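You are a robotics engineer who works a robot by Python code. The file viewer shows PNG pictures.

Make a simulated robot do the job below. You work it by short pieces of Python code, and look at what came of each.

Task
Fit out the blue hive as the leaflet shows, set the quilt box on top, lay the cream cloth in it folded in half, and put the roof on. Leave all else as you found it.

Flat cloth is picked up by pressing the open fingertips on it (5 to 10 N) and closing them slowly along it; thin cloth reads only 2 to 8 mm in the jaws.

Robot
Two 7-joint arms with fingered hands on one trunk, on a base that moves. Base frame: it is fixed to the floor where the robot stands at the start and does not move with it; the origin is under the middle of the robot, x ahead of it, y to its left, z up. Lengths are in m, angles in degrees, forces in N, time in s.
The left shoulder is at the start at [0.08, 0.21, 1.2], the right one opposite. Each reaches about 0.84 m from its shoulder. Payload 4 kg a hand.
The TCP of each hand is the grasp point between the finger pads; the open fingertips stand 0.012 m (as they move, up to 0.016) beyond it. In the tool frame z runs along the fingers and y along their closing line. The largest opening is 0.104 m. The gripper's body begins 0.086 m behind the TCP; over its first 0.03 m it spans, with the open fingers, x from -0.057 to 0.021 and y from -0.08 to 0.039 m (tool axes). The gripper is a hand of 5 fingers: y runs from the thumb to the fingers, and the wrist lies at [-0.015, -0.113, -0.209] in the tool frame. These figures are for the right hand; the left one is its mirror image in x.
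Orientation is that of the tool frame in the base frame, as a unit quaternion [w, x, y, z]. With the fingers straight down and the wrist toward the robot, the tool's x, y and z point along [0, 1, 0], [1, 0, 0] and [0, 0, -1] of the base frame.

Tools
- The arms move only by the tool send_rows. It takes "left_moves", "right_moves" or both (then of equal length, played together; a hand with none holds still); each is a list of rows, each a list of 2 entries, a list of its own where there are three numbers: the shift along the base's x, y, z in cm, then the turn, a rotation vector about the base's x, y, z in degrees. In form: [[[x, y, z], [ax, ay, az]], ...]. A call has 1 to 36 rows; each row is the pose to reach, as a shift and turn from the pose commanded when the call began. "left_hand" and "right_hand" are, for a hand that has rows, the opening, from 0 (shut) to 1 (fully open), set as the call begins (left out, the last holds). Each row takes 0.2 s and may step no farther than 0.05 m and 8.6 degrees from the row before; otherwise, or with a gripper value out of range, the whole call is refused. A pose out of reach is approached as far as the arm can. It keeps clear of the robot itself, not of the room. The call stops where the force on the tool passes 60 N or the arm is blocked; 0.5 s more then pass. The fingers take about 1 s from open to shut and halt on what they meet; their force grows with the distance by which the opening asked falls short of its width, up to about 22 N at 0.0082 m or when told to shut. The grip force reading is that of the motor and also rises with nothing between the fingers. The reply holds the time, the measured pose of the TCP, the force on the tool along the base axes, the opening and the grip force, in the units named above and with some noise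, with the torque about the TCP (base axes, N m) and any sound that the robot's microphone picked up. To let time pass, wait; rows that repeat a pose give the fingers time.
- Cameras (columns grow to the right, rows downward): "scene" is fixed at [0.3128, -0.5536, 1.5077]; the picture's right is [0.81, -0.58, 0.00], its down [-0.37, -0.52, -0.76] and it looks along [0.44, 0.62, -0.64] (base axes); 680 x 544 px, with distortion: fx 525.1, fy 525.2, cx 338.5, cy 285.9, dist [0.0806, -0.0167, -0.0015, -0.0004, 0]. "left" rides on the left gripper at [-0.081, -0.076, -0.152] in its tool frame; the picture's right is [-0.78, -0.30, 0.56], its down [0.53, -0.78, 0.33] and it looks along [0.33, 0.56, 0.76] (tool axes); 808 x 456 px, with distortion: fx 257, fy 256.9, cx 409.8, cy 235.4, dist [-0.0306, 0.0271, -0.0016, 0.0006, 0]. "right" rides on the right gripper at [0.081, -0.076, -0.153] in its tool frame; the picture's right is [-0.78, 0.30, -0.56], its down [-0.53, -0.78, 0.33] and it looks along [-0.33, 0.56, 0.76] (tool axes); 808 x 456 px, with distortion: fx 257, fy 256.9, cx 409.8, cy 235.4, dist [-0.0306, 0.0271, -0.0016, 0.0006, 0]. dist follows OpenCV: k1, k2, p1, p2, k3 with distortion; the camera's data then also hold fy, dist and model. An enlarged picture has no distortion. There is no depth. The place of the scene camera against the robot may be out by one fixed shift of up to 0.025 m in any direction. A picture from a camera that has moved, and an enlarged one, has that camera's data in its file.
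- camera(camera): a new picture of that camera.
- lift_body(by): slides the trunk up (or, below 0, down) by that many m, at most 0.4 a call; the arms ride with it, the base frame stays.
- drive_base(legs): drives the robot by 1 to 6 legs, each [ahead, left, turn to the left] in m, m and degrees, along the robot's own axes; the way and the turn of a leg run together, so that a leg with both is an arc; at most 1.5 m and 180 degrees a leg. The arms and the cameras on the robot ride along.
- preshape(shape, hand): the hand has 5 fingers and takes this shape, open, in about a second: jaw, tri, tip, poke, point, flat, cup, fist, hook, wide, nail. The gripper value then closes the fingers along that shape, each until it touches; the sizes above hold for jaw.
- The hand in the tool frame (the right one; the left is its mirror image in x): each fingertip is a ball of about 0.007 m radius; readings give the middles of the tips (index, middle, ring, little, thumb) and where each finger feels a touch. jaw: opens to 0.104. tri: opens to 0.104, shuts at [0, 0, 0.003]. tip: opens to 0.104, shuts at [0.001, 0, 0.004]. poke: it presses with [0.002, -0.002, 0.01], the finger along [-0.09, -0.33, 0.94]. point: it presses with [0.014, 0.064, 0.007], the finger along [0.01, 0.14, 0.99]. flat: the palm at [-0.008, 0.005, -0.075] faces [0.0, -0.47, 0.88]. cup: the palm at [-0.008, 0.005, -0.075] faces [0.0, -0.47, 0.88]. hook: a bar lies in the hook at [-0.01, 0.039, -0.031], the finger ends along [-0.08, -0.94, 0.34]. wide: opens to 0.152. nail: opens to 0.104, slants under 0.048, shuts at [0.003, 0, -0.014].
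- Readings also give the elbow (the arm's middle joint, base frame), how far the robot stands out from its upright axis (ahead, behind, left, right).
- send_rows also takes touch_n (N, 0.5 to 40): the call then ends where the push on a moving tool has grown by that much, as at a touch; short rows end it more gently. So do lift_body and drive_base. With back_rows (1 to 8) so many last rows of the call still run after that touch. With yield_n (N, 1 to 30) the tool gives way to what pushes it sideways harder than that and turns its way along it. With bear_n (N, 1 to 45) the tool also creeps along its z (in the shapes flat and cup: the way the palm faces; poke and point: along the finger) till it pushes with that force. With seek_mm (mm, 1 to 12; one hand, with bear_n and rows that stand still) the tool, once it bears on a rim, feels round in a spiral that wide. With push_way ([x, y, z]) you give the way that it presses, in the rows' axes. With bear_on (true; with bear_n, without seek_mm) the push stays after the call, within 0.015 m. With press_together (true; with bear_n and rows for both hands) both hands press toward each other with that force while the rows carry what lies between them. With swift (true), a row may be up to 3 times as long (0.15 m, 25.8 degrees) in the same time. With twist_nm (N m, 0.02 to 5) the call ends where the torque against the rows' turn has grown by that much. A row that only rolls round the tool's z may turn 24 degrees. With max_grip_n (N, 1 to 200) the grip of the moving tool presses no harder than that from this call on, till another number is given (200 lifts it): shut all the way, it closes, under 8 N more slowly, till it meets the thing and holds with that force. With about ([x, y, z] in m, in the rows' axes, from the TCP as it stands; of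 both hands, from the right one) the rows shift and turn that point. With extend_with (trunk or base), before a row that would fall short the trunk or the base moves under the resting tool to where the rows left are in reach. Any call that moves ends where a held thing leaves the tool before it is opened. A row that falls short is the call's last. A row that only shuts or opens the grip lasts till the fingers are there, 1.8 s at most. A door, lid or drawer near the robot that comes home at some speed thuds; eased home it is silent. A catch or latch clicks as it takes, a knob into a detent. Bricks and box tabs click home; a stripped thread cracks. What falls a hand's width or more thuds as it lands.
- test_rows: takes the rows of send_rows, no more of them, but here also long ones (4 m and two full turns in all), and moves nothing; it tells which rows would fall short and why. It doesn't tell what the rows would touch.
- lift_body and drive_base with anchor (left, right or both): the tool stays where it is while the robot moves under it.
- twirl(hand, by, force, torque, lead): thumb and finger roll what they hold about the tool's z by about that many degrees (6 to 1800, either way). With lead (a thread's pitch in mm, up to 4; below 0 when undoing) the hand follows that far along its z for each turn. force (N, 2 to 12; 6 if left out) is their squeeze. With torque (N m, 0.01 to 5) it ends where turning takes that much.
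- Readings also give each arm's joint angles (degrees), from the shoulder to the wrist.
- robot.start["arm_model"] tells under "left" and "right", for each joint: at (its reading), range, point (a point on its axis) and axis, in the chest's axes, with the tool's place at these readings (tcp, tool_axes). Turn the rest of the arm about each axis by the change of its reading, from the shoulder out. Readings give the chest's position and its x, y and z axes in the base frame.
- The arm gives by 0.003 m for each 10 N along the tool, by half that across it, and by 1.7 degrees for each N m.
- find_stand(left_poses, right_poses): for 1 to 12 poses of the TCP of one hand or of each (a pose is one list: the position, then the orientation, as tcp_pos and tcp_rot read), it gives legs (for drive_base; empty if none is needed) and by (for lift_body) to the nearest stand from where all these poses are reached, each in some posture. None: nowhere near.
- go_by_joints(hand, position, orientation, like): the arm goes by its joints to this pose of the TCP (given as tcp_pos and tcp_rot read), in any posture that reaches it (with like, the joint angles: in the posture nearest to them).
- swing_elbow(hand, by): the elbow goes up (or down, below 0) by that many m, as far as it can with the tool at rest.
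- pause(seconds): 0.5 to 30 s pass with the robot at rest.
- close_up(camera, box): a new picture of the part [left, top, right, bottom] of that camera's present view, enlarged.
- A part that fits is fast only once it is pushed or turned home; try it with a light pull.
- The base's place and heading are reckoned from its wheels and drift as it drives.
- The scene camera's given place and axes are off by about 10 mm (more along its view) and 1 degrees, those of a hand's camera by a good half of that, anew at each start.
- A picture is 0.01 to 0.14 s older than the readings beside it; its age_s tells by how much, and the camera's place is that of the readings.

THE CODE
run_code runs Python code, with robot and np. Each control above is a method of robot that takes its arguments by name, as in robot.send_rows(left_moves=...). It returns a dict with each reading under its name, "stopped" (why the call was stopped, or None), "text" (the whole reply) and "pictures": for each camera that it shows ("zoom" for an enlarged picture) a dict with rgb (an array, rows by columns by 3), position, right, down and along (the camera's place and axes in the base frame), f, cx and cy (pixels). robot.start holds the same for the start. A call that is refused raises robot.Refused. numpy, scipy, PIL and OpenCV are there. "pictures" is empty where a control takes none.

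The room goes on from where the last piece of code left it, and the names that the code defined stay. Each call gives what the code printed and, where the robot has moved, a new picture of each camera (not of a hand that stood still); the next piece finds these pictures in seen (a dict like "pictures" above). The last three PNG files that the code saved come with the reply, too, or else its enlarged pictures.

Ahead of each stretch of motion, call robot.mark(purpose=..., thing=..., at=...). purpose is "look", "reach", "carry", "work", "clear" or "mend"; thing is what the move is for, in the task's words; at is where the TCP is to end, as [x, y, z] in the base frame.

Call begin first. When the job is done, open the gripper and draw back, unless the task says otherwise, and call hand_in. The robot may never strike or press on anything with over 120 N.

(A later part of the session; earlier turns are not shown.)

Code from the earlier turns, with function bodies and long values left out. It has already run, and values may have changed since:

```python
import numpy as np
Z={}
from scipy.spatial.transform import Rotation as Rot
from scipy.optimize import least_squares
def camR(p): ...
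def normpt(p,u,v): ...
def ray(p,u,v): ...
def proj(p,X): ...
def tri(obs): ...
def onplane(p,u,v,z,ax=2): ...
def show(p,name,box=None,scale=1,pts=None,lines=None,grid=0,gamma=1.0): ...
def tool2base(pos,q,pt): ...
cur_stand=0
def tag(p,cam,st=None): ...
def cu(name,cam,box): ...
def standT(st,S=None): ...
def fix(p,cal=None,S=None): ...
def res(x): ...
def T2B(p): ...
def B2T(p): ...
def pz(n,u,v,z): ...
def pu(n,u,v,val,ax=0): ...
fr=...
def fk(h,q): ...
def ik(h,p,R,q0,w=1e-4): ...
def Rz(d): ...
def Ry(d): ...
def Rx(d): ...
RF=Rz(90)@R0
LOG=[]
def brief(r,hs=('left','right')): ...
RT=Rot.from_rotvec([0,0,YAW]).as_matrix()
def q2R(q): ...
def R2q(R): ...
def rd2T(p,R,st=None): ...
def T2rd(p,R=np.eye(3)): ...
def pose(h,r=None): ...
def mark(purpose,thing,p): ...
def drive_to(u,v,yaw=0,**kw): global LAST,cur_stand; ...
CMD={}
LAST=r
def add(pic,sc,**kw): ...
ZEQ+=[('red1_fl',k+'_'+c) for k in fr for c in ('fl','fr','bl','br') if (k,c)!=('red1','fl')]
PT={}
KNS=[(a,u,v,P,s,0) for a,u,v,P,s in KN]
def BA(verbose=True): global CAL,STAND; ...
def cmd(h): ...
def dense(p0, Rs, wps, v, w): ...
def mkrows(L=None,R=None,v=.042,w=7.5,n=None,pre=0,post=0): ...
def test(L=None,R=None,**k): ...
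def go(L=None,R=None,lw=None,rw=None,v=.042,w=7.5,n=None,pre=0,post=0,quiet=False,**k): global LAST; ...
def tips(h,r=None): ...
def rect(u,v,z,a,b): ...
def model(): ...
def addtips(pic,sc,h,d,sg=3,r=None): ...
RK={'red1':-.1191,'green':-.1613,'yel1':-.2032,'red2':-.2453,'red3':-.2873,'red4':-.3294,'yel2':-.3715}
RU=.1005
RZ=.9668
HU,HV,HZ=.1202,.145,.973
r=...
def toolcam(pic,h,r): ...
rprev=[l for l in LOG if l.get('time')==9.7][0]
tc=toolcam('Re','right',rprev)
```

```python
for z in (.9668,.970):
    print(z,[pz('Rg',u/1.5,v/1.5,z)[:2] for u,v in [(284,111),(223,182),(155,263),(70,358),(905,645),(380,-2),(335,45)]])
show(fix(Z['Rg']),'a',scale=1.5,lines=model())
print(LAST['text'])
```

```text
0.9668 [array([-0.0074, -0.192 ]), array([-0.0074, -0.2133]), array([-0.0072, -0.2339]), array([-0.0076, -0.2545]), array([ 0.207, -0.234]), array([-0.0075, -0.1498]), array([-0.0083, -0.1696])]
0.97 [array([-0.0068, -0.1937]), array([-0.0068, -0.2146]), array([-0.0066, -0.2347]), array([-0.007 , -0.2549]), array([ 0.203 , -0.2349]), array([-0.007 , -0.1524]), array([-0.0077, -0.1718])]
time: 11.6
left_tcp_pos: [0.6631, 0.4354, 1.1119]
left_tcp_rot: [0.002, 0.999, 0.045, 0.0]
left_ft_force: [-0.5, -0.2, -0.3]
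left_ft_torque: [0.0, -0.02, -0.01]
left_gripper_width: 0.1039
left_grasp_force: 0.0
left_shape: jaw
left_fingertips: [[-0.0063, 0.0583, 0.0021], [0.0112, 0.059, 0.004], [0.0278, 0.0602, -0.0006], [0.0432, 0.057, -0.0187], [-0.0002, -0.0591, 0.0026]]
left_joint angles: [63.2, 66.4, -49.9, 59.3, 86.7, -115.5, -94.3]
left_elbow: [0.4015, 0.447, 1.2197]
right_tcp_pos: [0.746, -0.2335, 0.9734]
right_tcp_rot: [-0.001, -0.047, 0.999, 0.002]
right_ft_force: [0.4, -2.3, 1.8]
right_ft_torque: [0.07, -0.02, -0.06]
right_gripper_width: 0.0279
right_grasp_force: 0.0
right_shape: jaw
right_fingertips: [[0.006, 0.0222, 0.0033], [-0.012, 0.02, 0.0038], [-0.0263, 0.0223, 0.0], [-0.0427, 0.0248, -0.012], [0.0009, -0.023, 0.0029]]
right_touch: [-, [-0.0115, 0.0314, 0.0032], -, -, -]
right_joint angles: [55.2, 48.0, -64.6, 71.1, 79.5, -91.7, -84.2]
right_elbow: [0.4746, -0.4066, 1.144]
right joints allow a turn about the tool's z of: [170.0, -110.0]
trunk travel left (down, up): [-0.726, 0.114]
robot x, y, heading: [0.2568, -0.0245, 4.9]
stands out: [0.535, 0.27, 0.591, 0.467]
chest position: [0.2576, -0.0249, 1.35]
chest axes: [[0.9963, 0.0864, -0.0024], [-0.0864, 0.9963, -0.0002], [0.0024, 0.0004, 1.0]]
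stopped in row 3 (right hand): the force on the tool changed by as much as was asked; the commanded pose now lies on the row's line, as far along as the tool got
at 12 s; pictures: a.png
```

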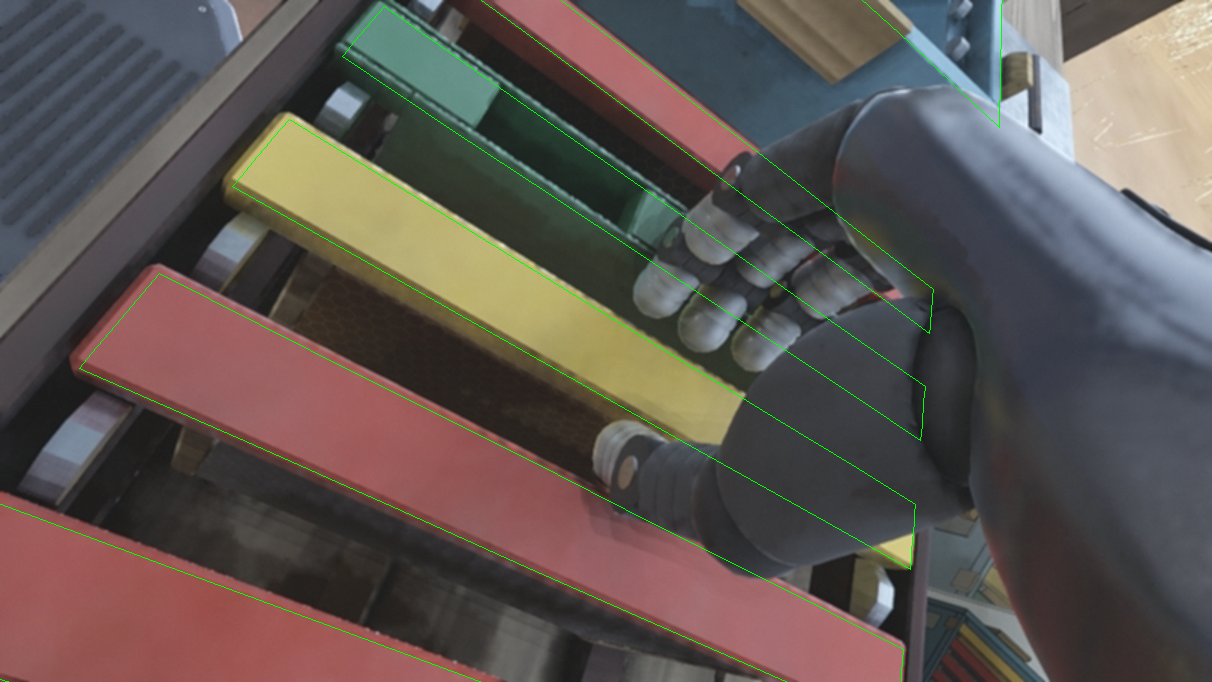

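```python
r=go(R=[((RU,RK['yel1']-.0005,.9694),RF)],n=3,rw=.023)
r=go(R=[(cmd('right')[0],None)],n=1,rw=0)
print(np.array(r['right_fingertips']));print(tips('right'))
cu('Rg2','right',[230,150,560,400])
show(fix(Z['Rg2']),'a',scale=1.5,lines=model())
```

```text
t 12.7 stopped None
  right T [ 0.1007 -0.2029  0.9708] F [-0.3 -3.1  4.9] Tq [ 0.08 -0.07  0.02] w 0.022 g 2.3 q [55.3, 47.6, -64.8, 71.4, 79.0, -91.2, -84.5]
  > right_touch: [-, [-0.0112, 0.0246, 0.002], [-0.0281, 0.0103, 0.0021], -, [0.0002, -0.0115, 0.0033]]
  > right joints allow a turn about the tool's z of: [170.0, -110.0]
t 13.6 stopped None
  right T [ 0.1014 -0.2029  0.9707] F [ 0.1 -3.2  4.4] Tq [ 0.13 -0.09  0.14] w 0.0197 g 21.5 q [55.4, 47.6, -64.7, 71.2, 79.1, -91.2, -84.9]
  > right_touch: [[0.0059, 0.0114, 0.0029], [-0.0111, 0.0156, 0.0036], [-0.0282, 0.0108, 0.0017], -, [0.0001, -0.0104, 0.0023]]
  > right joints allow a turn about the tool's z of: [170.0, -110.0]
[[ 0.0058  0.015   0.0031]
 [-0.0114  0.0168  0.0029]
 [-0.0285  0.0167  0.    ]
 [-0.0422  0.0137 -0.0122]
 [-0.0006 -0.0166  0.0027]]
[[ 0.0956 -0.1879  0.9676]
 [ 0.1128 -0.1861  0.9679]
 [ 0.1299 -0.1862  0.971 ]
 [ 0.1435 -0.1892  0.9833]
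 [ 0.1021 -0.2195  0.968 ]]
at 14 s; pictures: scene, right, a.png
```

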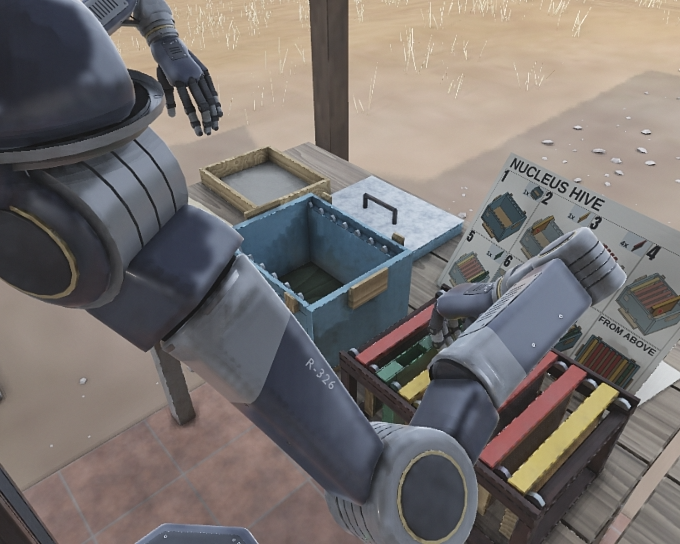

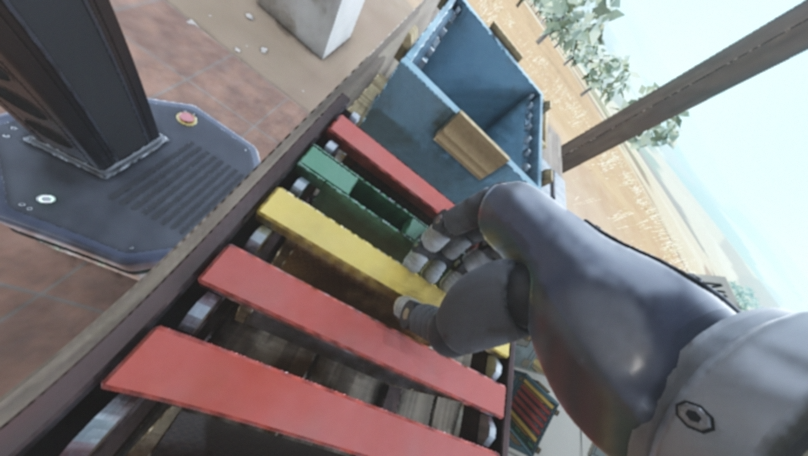

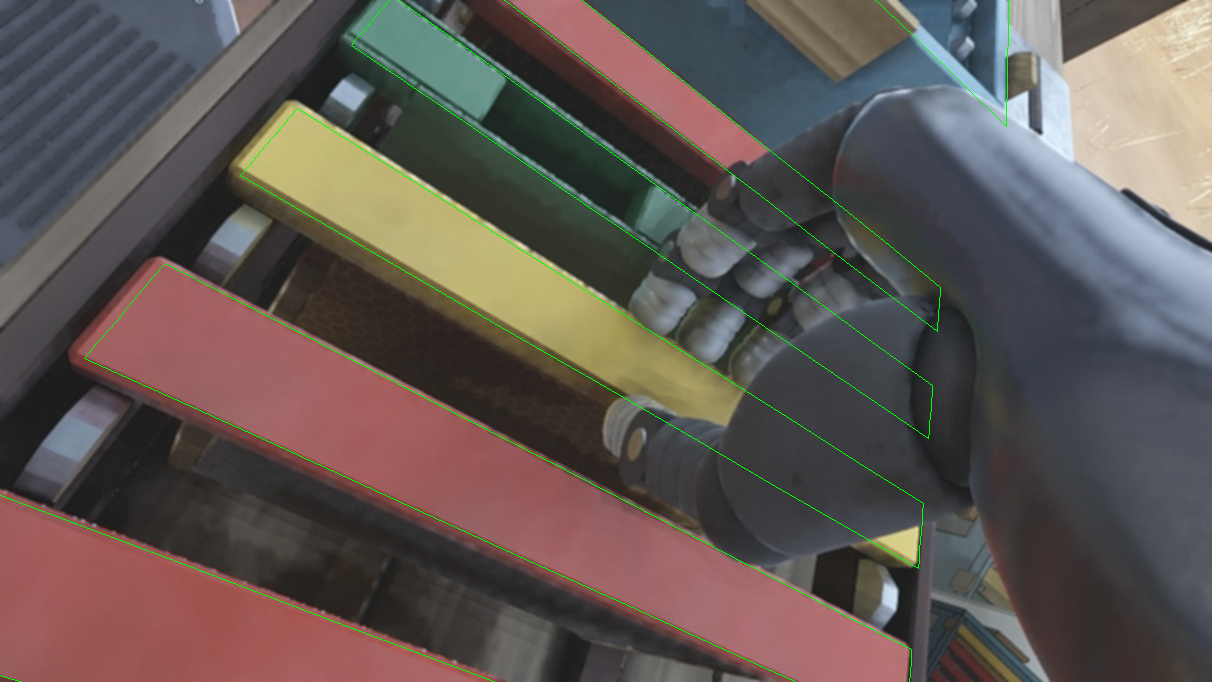

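```python
RZ=.9688
RFp=Ry(-5)@RF
mark('reach','yellow frame',[RU,RK['yel1'],.967])
r=go(R=[((RU,RK['yel1']-.0018,.9663),RFp)],n=4,rw=.0235,pre=1)
print(np.array(r['right_fingertips']));print(tips('right'))
r=go(R=[(cmd('right')[0],None)],n=1,rw=0)
print(np.array(r['right_fingertips']));print(tips('right'))
```

```text
t 16.4 stopped None
  right T [ 0.1005 -0.2043  0.9709] F [-0.8 -0.8  7.9] Tq [ 0.25 -0.04 -0.01] w 0.0246 g 0.0 q [58.9, 44.9, -65.1, 75.4, 77.1, -88.9, -87.4]
  > right_touch: [[0.0051, 0.0107, 0.0035], [-0.0105, 0.0278, 0.0017], -, -, -]
  > right joints allow a turn about the tool's z of: [180.0, -120.0]
[[ 0.005   0.0176  0.0041]
 [-0.0103  0.0169  0.0027]
 [-0.0275  0.0177  0.0006]
 [-0.0427  0.0162 -0.0119]
 [ 0.0004 -0.0178  0.003 ]]
[[ 0.0958 -0.1866  0.9664]
 [ 0.1109 -0.1873  0.9693]
 [ 0.1279 -0.1865  0.973 ]
 [ 0.1418 -0.188   0.9869]
 [ 0.1004 -0.222   0.9678]]
t 17.1 stopped None
  right T [ 0.1008 -0.2045  0.9706] F [-0.3 -1.3  4.9] Tq [ 0.11 -0.1   0.11] w 0.0195 g 21.7 q [58.8, 44.9, -65.1, 75.3, 77.1, -88.9, -87.5]
  > right_touch: [[0.0062, 0.0111, 0.0043], [-0.011, 0.024, 0.0016], [-0.027, 0.0105, 0.0028], -, [-0.0005, -0.0108, 0.0031]]
  > right joints allow a turn about the tool's z of: [180.0, -120.0]
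[[ 0.0066  0.0154  0.0042]
 [-0.0103  0.0169  0.0027]
 [-0.027   0.0159  0.001 ]
 [-0.0428  0.0147 -0.0118]
 [ 0.0003 -0.0166  0.0029]]
[[ 0.0945 -0.1891  0.9659]
 [ 0.1112 -0.1875  0.969 ]
 [ 0.1277 -0.1885  0.9722]
 [ 0.1422 -0.1898  0.9865]
 [ 0.1008 -0.2211  0.9676]]
at 17 s; pictures: scene, right
```

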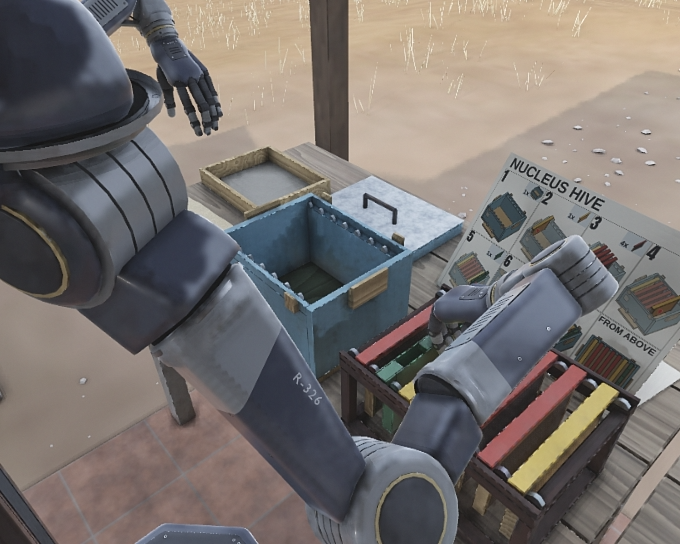

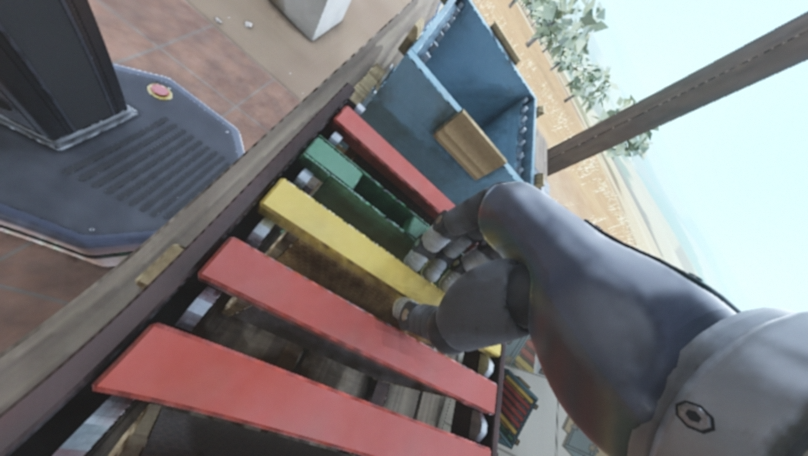

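```python
RZ=.9695
mark('carry','yellow frame',[HU,HV+.108,.975])
G0=pose('right')
CMD['right']=(np.array([RU,RK['yel1']-.0018,.9663]),RFp)
r=go(R=[((RU,RK['yel1']-.001,1.01),RFp)],v=.02,post=2)
print(np.array(r['right_fingertips']));print(tips('right'))
cu('Rg3','right',[230,150,560,400])
p,R=pose('right')
show(fix(Z['Rg3']),'a',scale=1.5,lines=[rect(p[0],p[1],p[2]-.001,.106,.01)])
```

```text
t 18.4 stopped None
  right T [ 0.103  -0.2047  1.0097] F [ 0.9 -0.7 -4.4] Tq [ 0.    0.01 -0.01] w 0.0167 g 22.5 q [58.2, 48.0, -62.5, 79.6, 78.8, -92.9, -82.1]
  > right_touch: [[0.0056, 0.0135, 0.0046], [-0.0103, 0.0127, 0.0036], [-0.0269, 0.0103, 0.0059], -, [0.0007, -0.0095, 0.0039]]
  > right joints allow a turn about the tool's z of: [170.0, -120.0]
[[ 0.0056  0.0177  0.004 ]
 [-0.0103  0.0169  0.0027]
 [-0.0268  0.0117 -0.0003]
 [-0.0435  0.0156 -0.0119]
 [ 0.0023 -0.0133  0.0017]]
[[ 0.0979 -0.187   1.0052]
 [ 0.1136 -0.1878  1.0079]
 [ 0.1297 -0.193   1.0124]
 [ 0.1453 -0.1891  1.0254]
 [ 0.1009 -0.218   1.0078]]
at 18 s; pictures: scene, right, a.png
```

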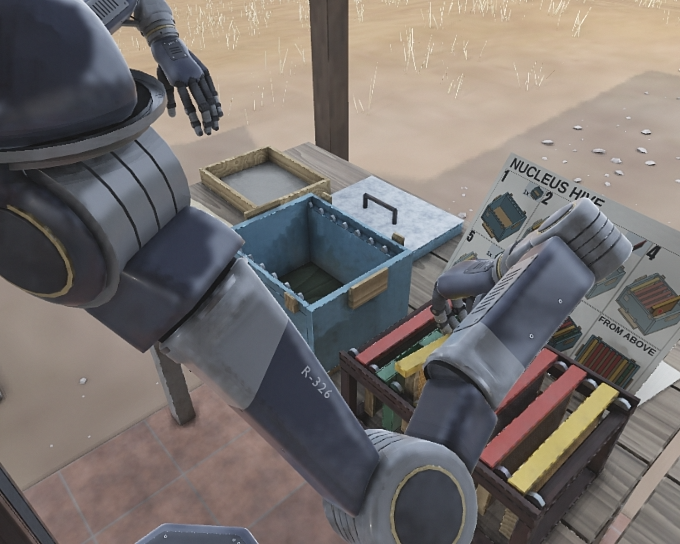

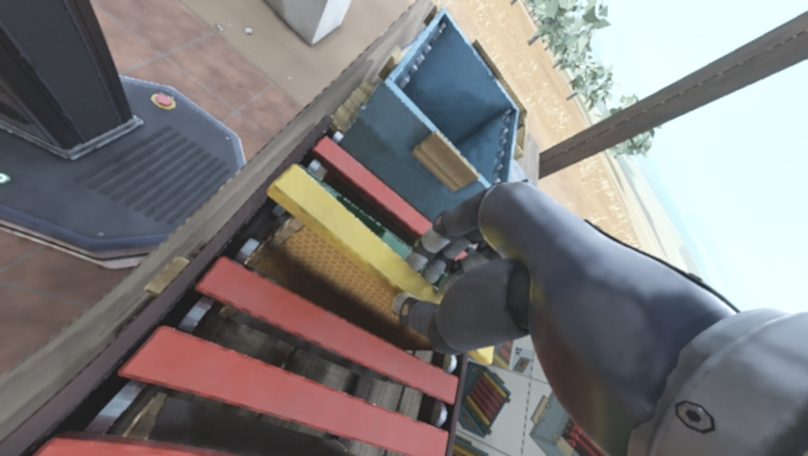

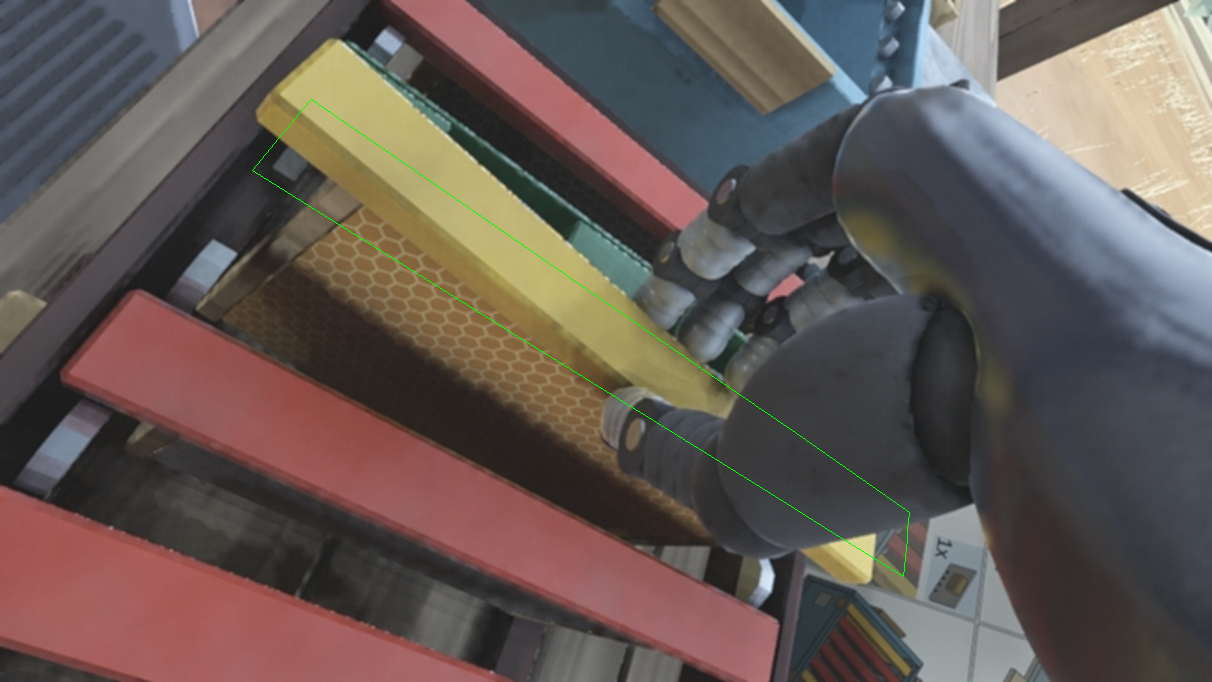

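```python
BARP={'fl':(-.106,.010,0),'fr':(-.106,-.010,0),'bl':(.106,.010,0),'br':(.106,-.010,0),'frb':(-.106,-.011,-.010),'brb':(.106,-.011,-.010)}
def fitbar(pic,sc,pts,c0,sd=(.01,.002,.002,.15,.3,.3),extra=None):
    F=fix(Z[pic]);Q=dict(BARP);Q.update(extra or {})
    def f(x):
        R=Rot.from_rotvec(x[3:]).as_matrix();r=[]
        for k,(u,v) in pts.items(): r+=list((proj(F,T2B(x[:3]+R@np.array(Q[k])))[0]-[(u+.5)/sc-.5,(v+.5)/sc-.5])/2)
        return np.r_[r,(x-np.r_[c0,0,0,0])/sd]
    s=least_squares(f,np.r_[c0,0,0,0],x_scale=.01);print('bar',s.x[:3],'rot',np.degrees(s.x[3:]).round(2),'res',s.fun.round(1));return s.x[:3],Rot.from_rotvec(s.x[3:]).as_matrix()
p,R=pose('right')
cb,Rb=fitbar('Rg3',1.5,dict(fl=(337,39),fr=(273,95),frb=(258,120),bl=(875,536),br=(868,574)),p+[0,.002,-.003])
print(p)
```

```text
bar [ 0.0983 -0.2009  1.0065] rot [-1.64  3.52 -5.08] res [ 0.3  0.   0.4  0.4 -0.6 -0.3  0.3 -4.2 -0.5  4.  -0.5  0.9 -0.1 -0.2  0.2 -0.3]
[ 0.103  -0.2047  1.0097]
at 18 s; pictures: none, as the robot has not moved
```

```python
mark('mend','yellow frame',[RU,RK['yel1'],.972])
p,R=pose('right')
dR=Rz(5.4)@Ry(-3)
tgt=np.array([RU,RK['yel1'],RZ])+dR@(p-cb)
print(tgt)
r=go(R=[(tgt+[0,0,.02],dR@R,.01),(tgt+[0,0,-.001],None)],v=.012,w=2.5,touch_n=7)
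cu('Rg4','right',[230,150,560,400])
show(fix(Z['Rg4']),'a',scale=1.5,lines=model())
```

```text
[ 0.1055 -0.2066  0.9729]
t 20.7 stopped stopped in row 6 (right hand): the force on the tool changed by as much as was asked; the commanded pose now lies on the row's line, as far along as the tool got
  right T [ 0.1055 -0.2059  0.9779] F [-0.7  1.3 -0.8] Tq [ 0.02 -0.17 -0.03] w 0.0168 g 21.7 q [58.4, 46.3, -64.9, 75.8, 78.0, -90.0, -92.4]
  > right_touch: [[0.0062, 0.0132, 0.0042], [-0.0114, 0.0129, 0.003], [-0.0268, 0.0094, 0.0051], -, [0.0018, -0.0103, 0.002]]
  > right joints allow a turn about the tool's z of: [190.0, -110.0]
  > stopped in row 6 (right hand): the force on the tool changed by as much as was asked; the commanded pose now lies on the row's line, as far along as the tool got
at 21 s; pictures: scene, right, a.png
```

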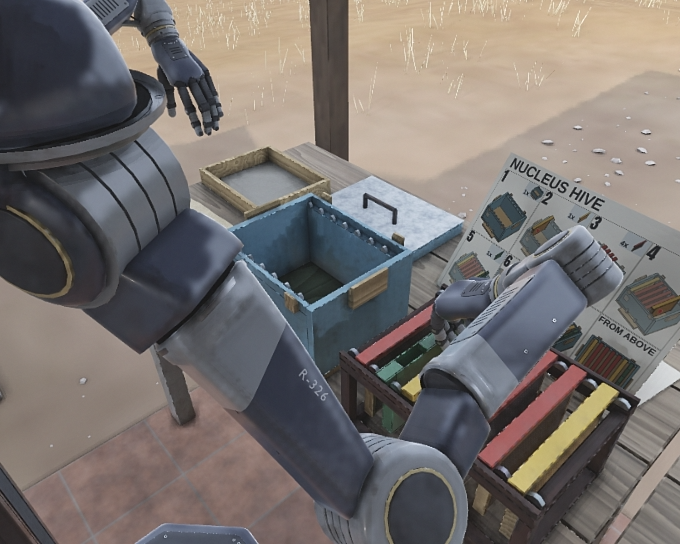

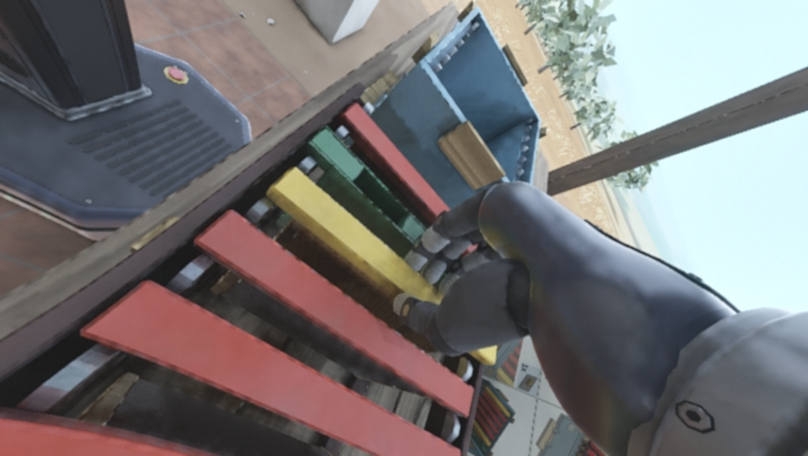

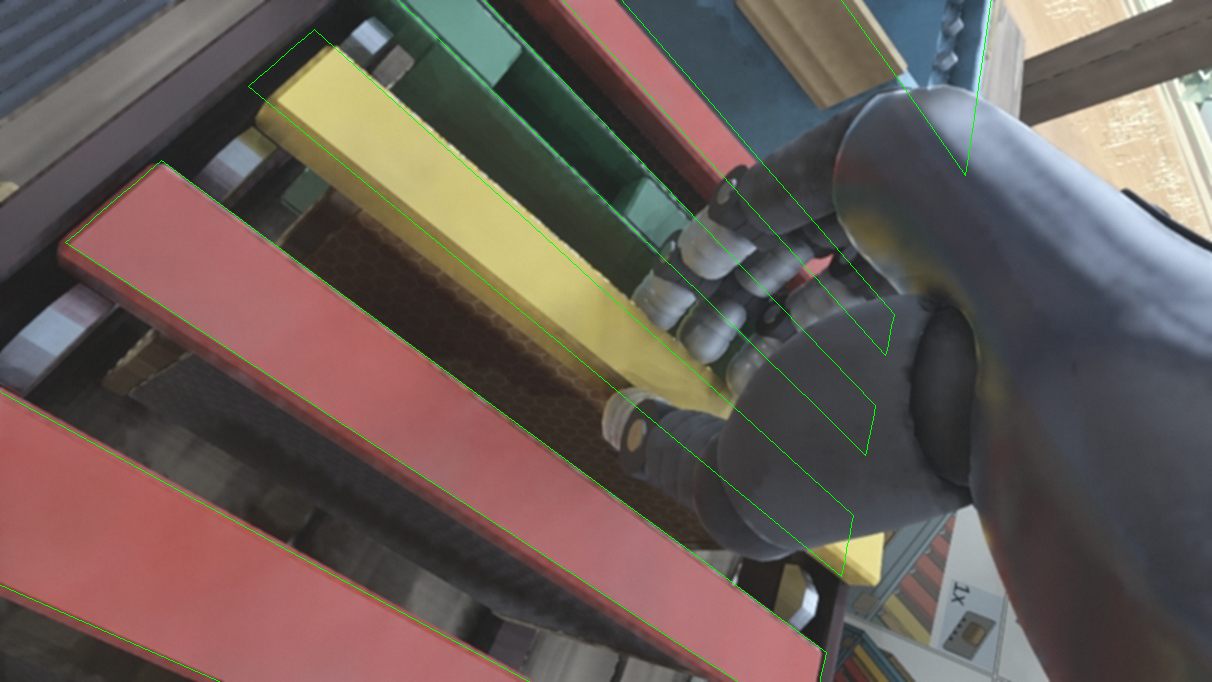

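```python
p,R=pose('right')
cb,Rb=fitbar('Rg4',1.5,dict(fl=(334,44),fr=(272,97),frb=(257,122),bl=(884,533),brb=(874,584)),p+[0,.002,-.003])
r=go(R=[(p+[-.005,0,.001],R,.002),(p+[-.005,0,-.0065],Ry(2)@R)],v=.005,w=2.5,touch_n=8)
cu('Rg4','right',[230,150,560,400])
show(fix(Z['Rg4']),'a',scale=1.5,lines=model())
```

```text
bar [ 0.1049 -0.2028  0.9769] rot [-10.8   -3.27  -0.3 ] res [-0.4  0.9  1.1 -0.8 -0.7  0.4  2.8 -3.3 -3.3  2.9 -0.1  0.6  1.  -1.3 -0.2 -0. ]
t 21.8 stopped None
  right T [ 0.1005 -0.2056  0.973 ] F [-0.3  0.5  1.8] Tq [ 0.03 -0.15 -0.07] w 0.0167 g 22.0 q [58.0, 46.1, -65.0, 74.4, 78.4, -90.9, -91.9]
  > right_touch: [[0.0059, 0.012, 0.0044], [-0.0094, 0.0117, 0.0026], [-0.027, 0.0107, 0.0069], -, [-0.0002, -0.01, 0.0025]]
  > right joints allow a turn about the tool's z of: [190.0, -110.0]
at 22 s; pictures: scene, right, a.png
```

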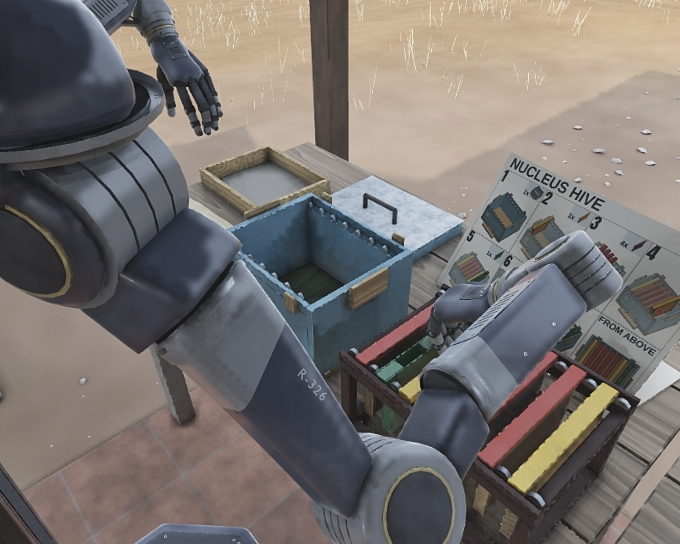

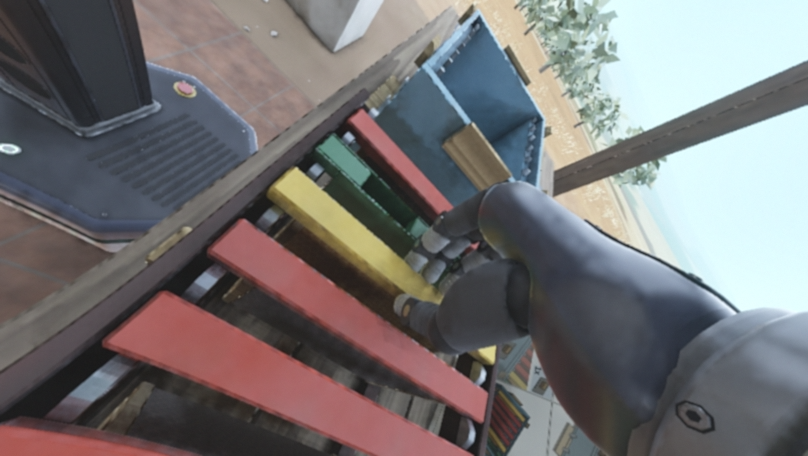

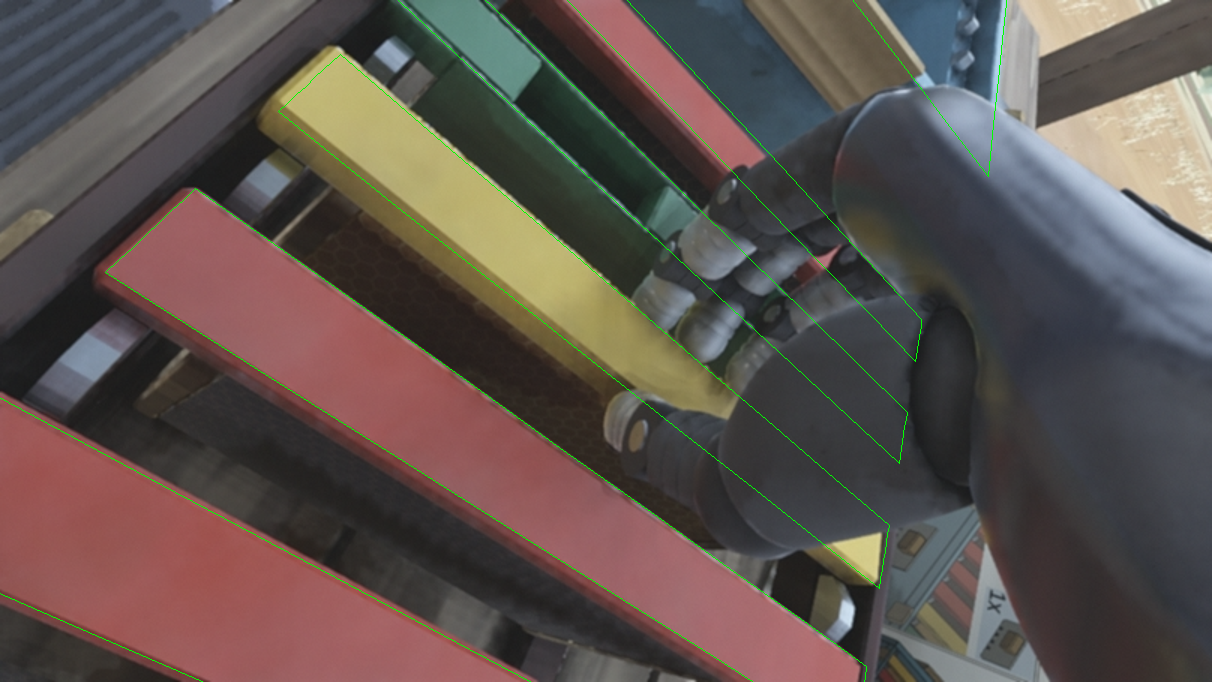

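```python
mark('mend','yellow frame',[RU,RK['yel1'],.997])
r=go(R=[((RU,RK['yel1']-.002,.980),None,.005),((RU,RK['yel1'],.997),RF)],v=.012,w=3,rw=.026,pre=2)
r=robot.preshape(shape='tip',hand='right');LAST=r
print(np.array(r['right_fingertips']))
r=go(R=[(cmd('right')[0],None)],n=1,rw=.027)
print(np.array(r['right_fingertips']));print(tips('right'))
cu('Rg5','right',[230,150,560,400])
show(fix(Z['Rg5']),'a',scale=1.5,lines=model())
```

```text
t 25.3 stopped None
  right T [ 0.0992 -0.2027  0.996 ] F [ 0.   0.5 -0.3] Tq [-0.02 -0.01 -0.01] w 0.0263 g 0.0 q [54.8, 49.4, -62.7, 73.4, 80.2, -94.4, -81.3]
  > right joints allow a turn about the tool's z of: [160.0, -110.0]
[[ 0.0006  0.0574  0.0032]
 [-0.009  -0.0038 -0.0428]
 [-0.0248 -0.0081 -0.0515]
 [-0.0364 -0.0091 -0.0591]
 [-0.0001 -0.0585  0.0019]]
t 28.2 stopped None
  right T [ 0.1007 -0.2034  0.9978] F [-0.6 -0.7  0.6] Tq [-0.   -0.04 -0.04] w 0.0241 g 0.1 q [54.7, 49.5, -62.6, 73.3, 80.3, -94.4, -81.3]
  > right joints allow a turn about the tool's z of: [160.0, -110.0]
[[-0.0004  0.0183  0.0039]
 [-0.0089 -0.0033 -0.0475]
 [-0.0249 -0.0071 -0.0557]
 [-0.0357 -0.0085 -0.0617]
 [ 0.0001 -0.021   0.0025]]
[[ 0.1011 -0.185   0.994 ]
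 [ 0.1099 -0.2069  1.0452]
 [ 0.126  -0.2108  1.0533]
 [ 0.1368 -0.2122  1.0592]
 [ 0.1005 -0.2244  0.9952]]
at 28 s; pictures: scene, right, a.png
```

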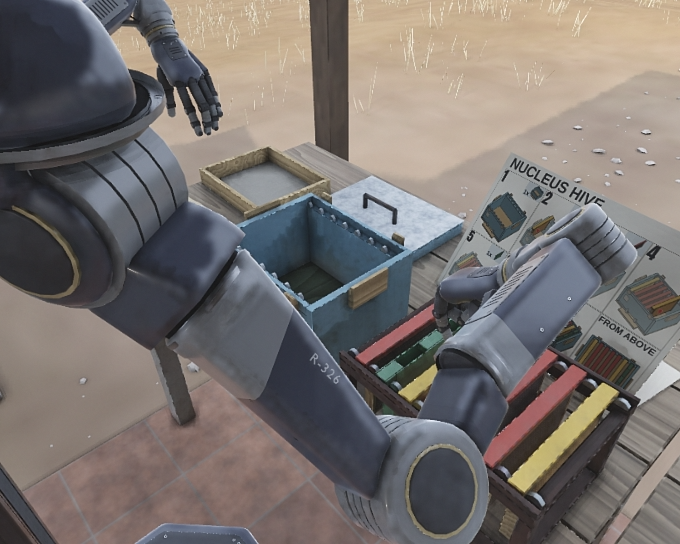

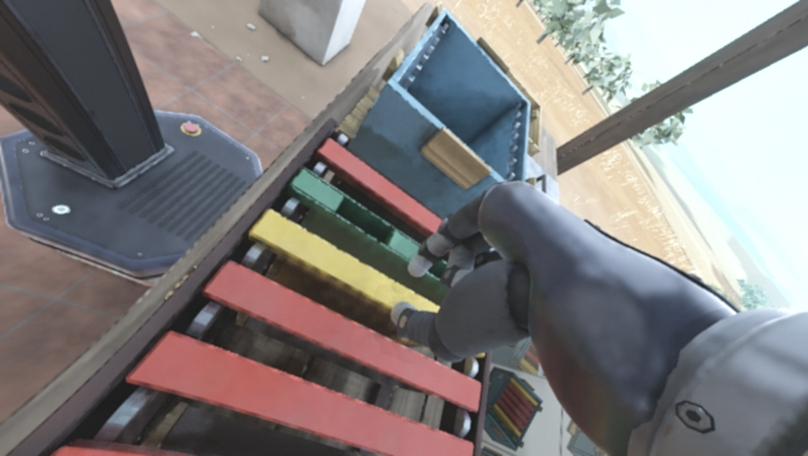

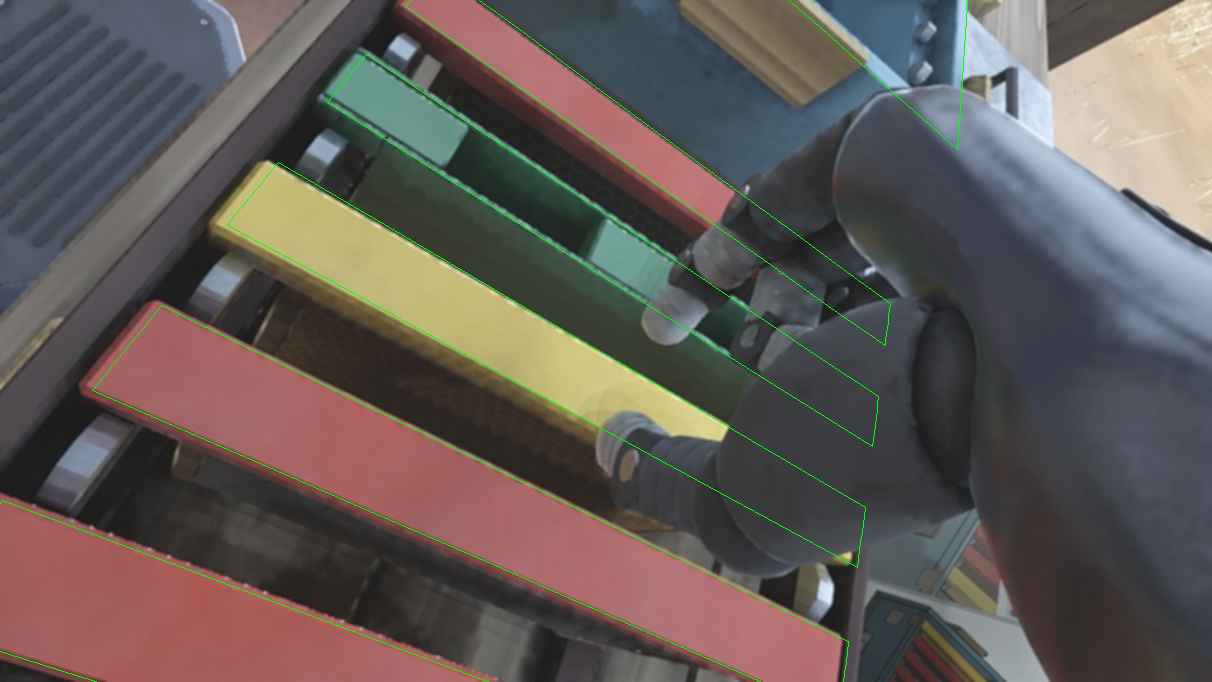

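```python
RFt=Rx(2)@RF
mark('reach','yellow frame',[.0985,-.2026,.968])
r=go(R=[((.0985,-.2026,.9680),RFt)],v=.012,touch_n=7)
print(np.array(r['right_fingertips']));print(tips('right'))
```

```text
t 29.7 stopped None
  right T [ 0.0987 -0.2024  0.9681] F [ 0.  -0.6  1.1] Tq [ 0.03 -0.   -0.01] w 0.0265 g 0.0 q [55.1, 46.6, -63.0, 69.9, 79.5, -92.5, -85.9]
  > right_touch: [[0.0004, 0.0305, 0.0002], -, -, -, -]
  > right joints allow a turn about the tool's z of: [170.0, -110.0]
[[-0.0005  0.02    0.0044]
 [-0.0089 -0.0033 -0.0475]
 [-0.0247 -0.007  -0.0535]
 [-0.0355 -0.0084 -0.0605]
 [ 0.0001 -0.021   0.0025]]
[[ 0.0993 -0.1823  0.9643]
 [ 0.1079 -0.2072  1.0154]
 [ 0.1238 -0.2112  1.0212]
 [ 0.1346 -0.2129  1.0281]
 [ 0.0985 -0.2233  0.9649]]
at 30 s; pictures: scene, right
```

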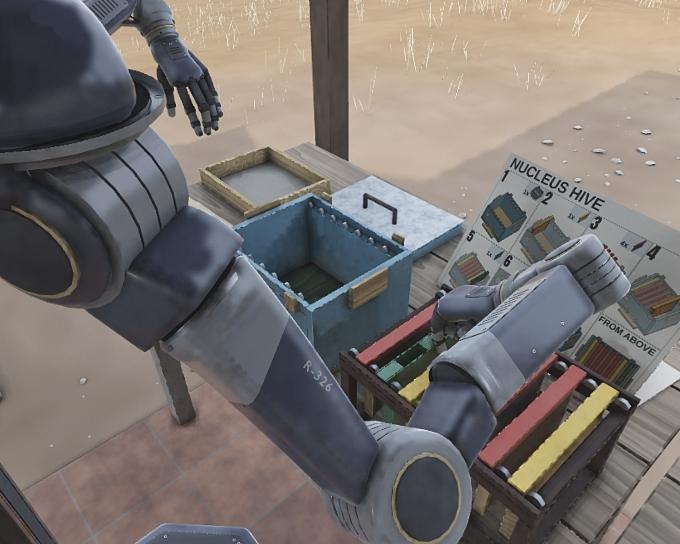

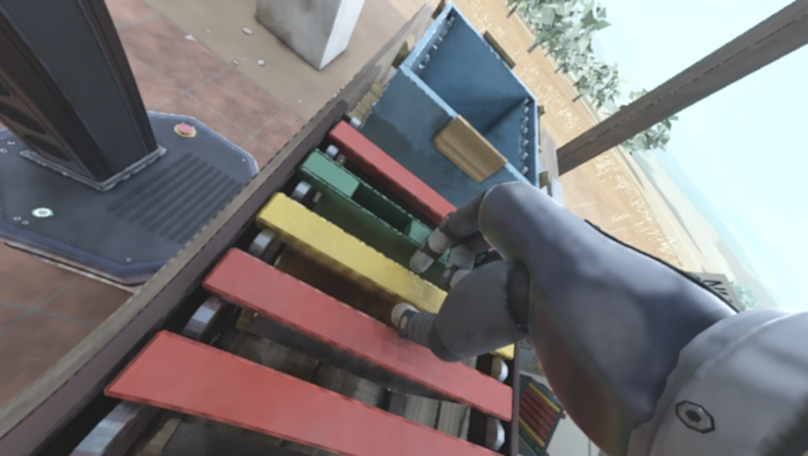

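```python
RZ=.969
r=go(R=[(cmd('right')[0],None)],n=1,rw=0)
print(np.array(r['right_fingertips']))
mark('carry','yellow frame',[HU,HV+.108,.975])
r=go(R=[((.0985,-.2032,1.01),RFt)],v=.02)
print(np.array(r['right_fingertips']))
cu('Rg3','right',[230,150,560,400])
p,R=pose('right')
show(fix(Z['Rg3']),'a',scale=1.5,lines=[rect(p[0],p[1],p[2]+.001,.106,.01)])
```

```text
t 31.0 stopped None
  right T [ 0.0988 -0.2024  0.9677] F [-0.  -0.3 -0.4] Tq [ 0.01  0.02 -0.06] w 0.0143 g 22.0 q [55.2, 46.5, -63.0, 70.0, 79.4, -92.4, -85.9]
  > right_touch: [[0.0008, 0.0095, 0.0037], -, -, -, [0.0006, -0.013, 0.0025]]
  > right joints allow a turn about the tool's z of: [170.0, -110.0]
[[ 0.0006  0.0127  0.0044]
 [-0.0088 -0.0042 -0.0518]
 [-0.0248 -0.0069 -0.0612]
 [-0.0357 -0.0086 -0.066 ]
 [ 0.     -0.0173  0.0033]]
t 32.2 stopped None
  right T [ 0.0988 -0.2019  1.0103] F [-0.4 -0.3 -3.5] Tq [-0.   -0.01  0.04] w 0.014 g 21.9 q [55.3, 50.1, -61.7, 74.2, 82.4, -95.7, -80.6]
  > right_touch: [[0.0009, 0.0099, 0.0048], -, -, -, [-0.0002, -0.0129, 0.0028]]
  > right joints allow a turn about the tool's z of: [160.0, -110.0]
[[ 0.0006  0.0127  0.0044]
 [-0.0081 -0.0022 -0.0586]
 [-0.0247 -0.0037 -0.0661]
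 [-0.0371 -0.0059 -0.0704]
 [ 0.     -0.0173  0.0033]]
at 32 s; pictures: scene, right, a.png
```

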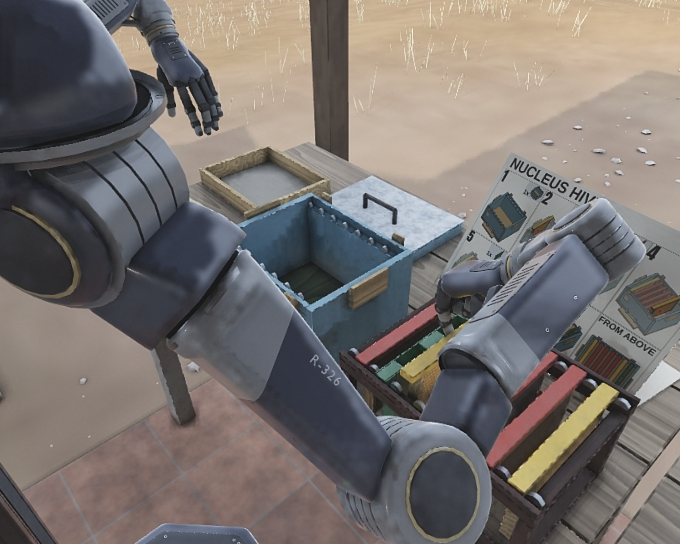

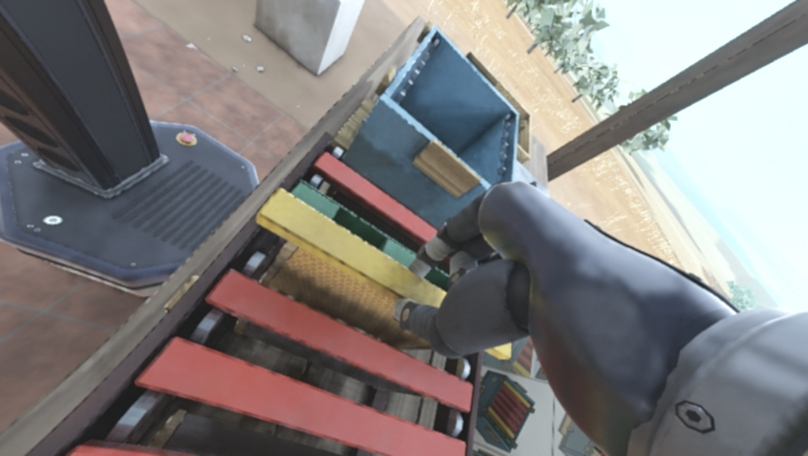

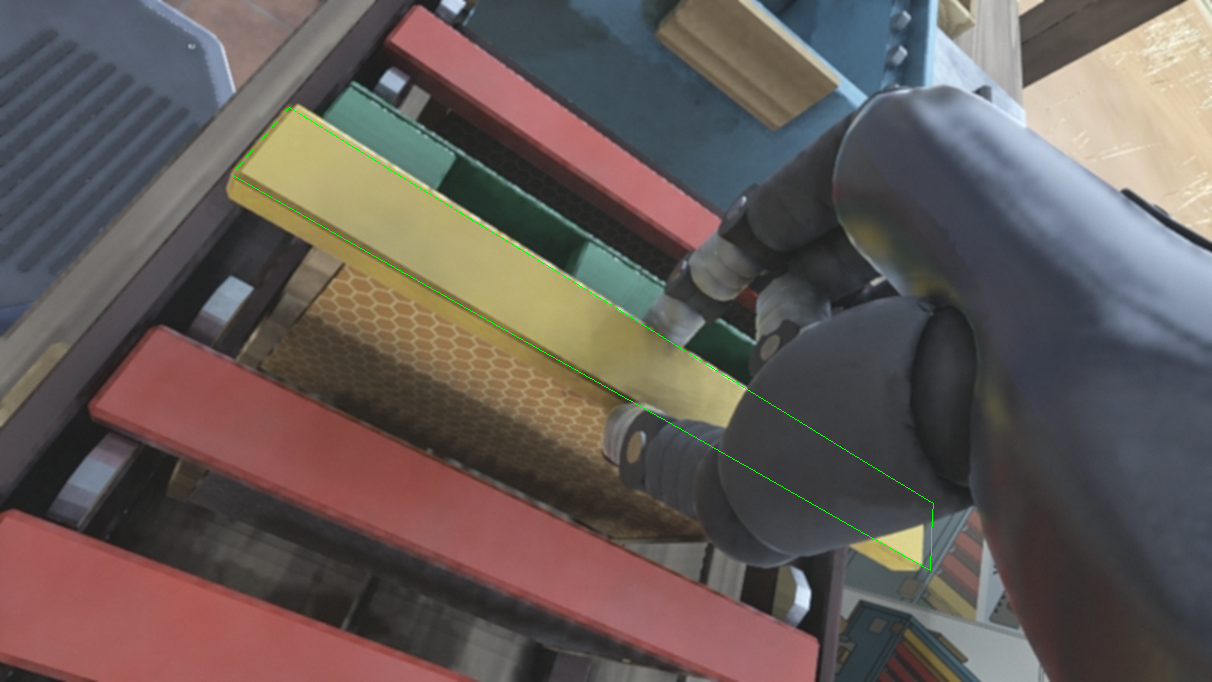

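```python
SL=[HV+.108-.036*i for i in range(7)]
wp=[((.0985,-.2032,1.15),RFt,.04),((HU,SL[0]-.012,1.15),RFt,.04),((HU,SL[0]-.006,1.06),RFt,.02,.03),((HU,SL[0]+.001,1.012),RFt,0,.02)]
test(R=wp,v=.036)
r=go(R=wp,v=.036)
def lookbar(name='Rg3',zoff=.001,voff=-.0016):
    cu(name,'right',[200,130,590,420]);p,R=pose('right')
    show(fix(Z[name]),'a',scale=1.5,lines=[rect(p[0],p[1]+voff,p[2]+zoff,.106,.01),rect(HU,HV,HZ,.116,.143),rect(HU,HV,HZ,.108,.131)])
lookbar()
```

```text
23 rows: every row is in reach
right fingertips at the last pose, as now bent (base frame): [[0.721, 0.237, 1.008], [0.732, 0.22, 1.069], [0.749, 0.219, 1.077], [0.761, 0.218, 1.081], [0.724, 0.207, 1.008]]
t 37.8 stopped None
  right T [0.1207 0.2543 1.0111] F [-0.2 -0.6 -4.6] Tq [ 0.    0.03 -0.02] w 0.0139 g 21.7 q [-12.4, 63.2, -64.0, 48.6, 78.9, -58.8, -42.7]
  > right_touch: [[0.0009, 0.0097, 0.0042], -, -, -, [-0.0001, -0.0128, 0.0026]]
  > right joints allow a turn about the tool's z of: [140.0, -30.0]
at 38 s; pictures: scene, right, a.png
```

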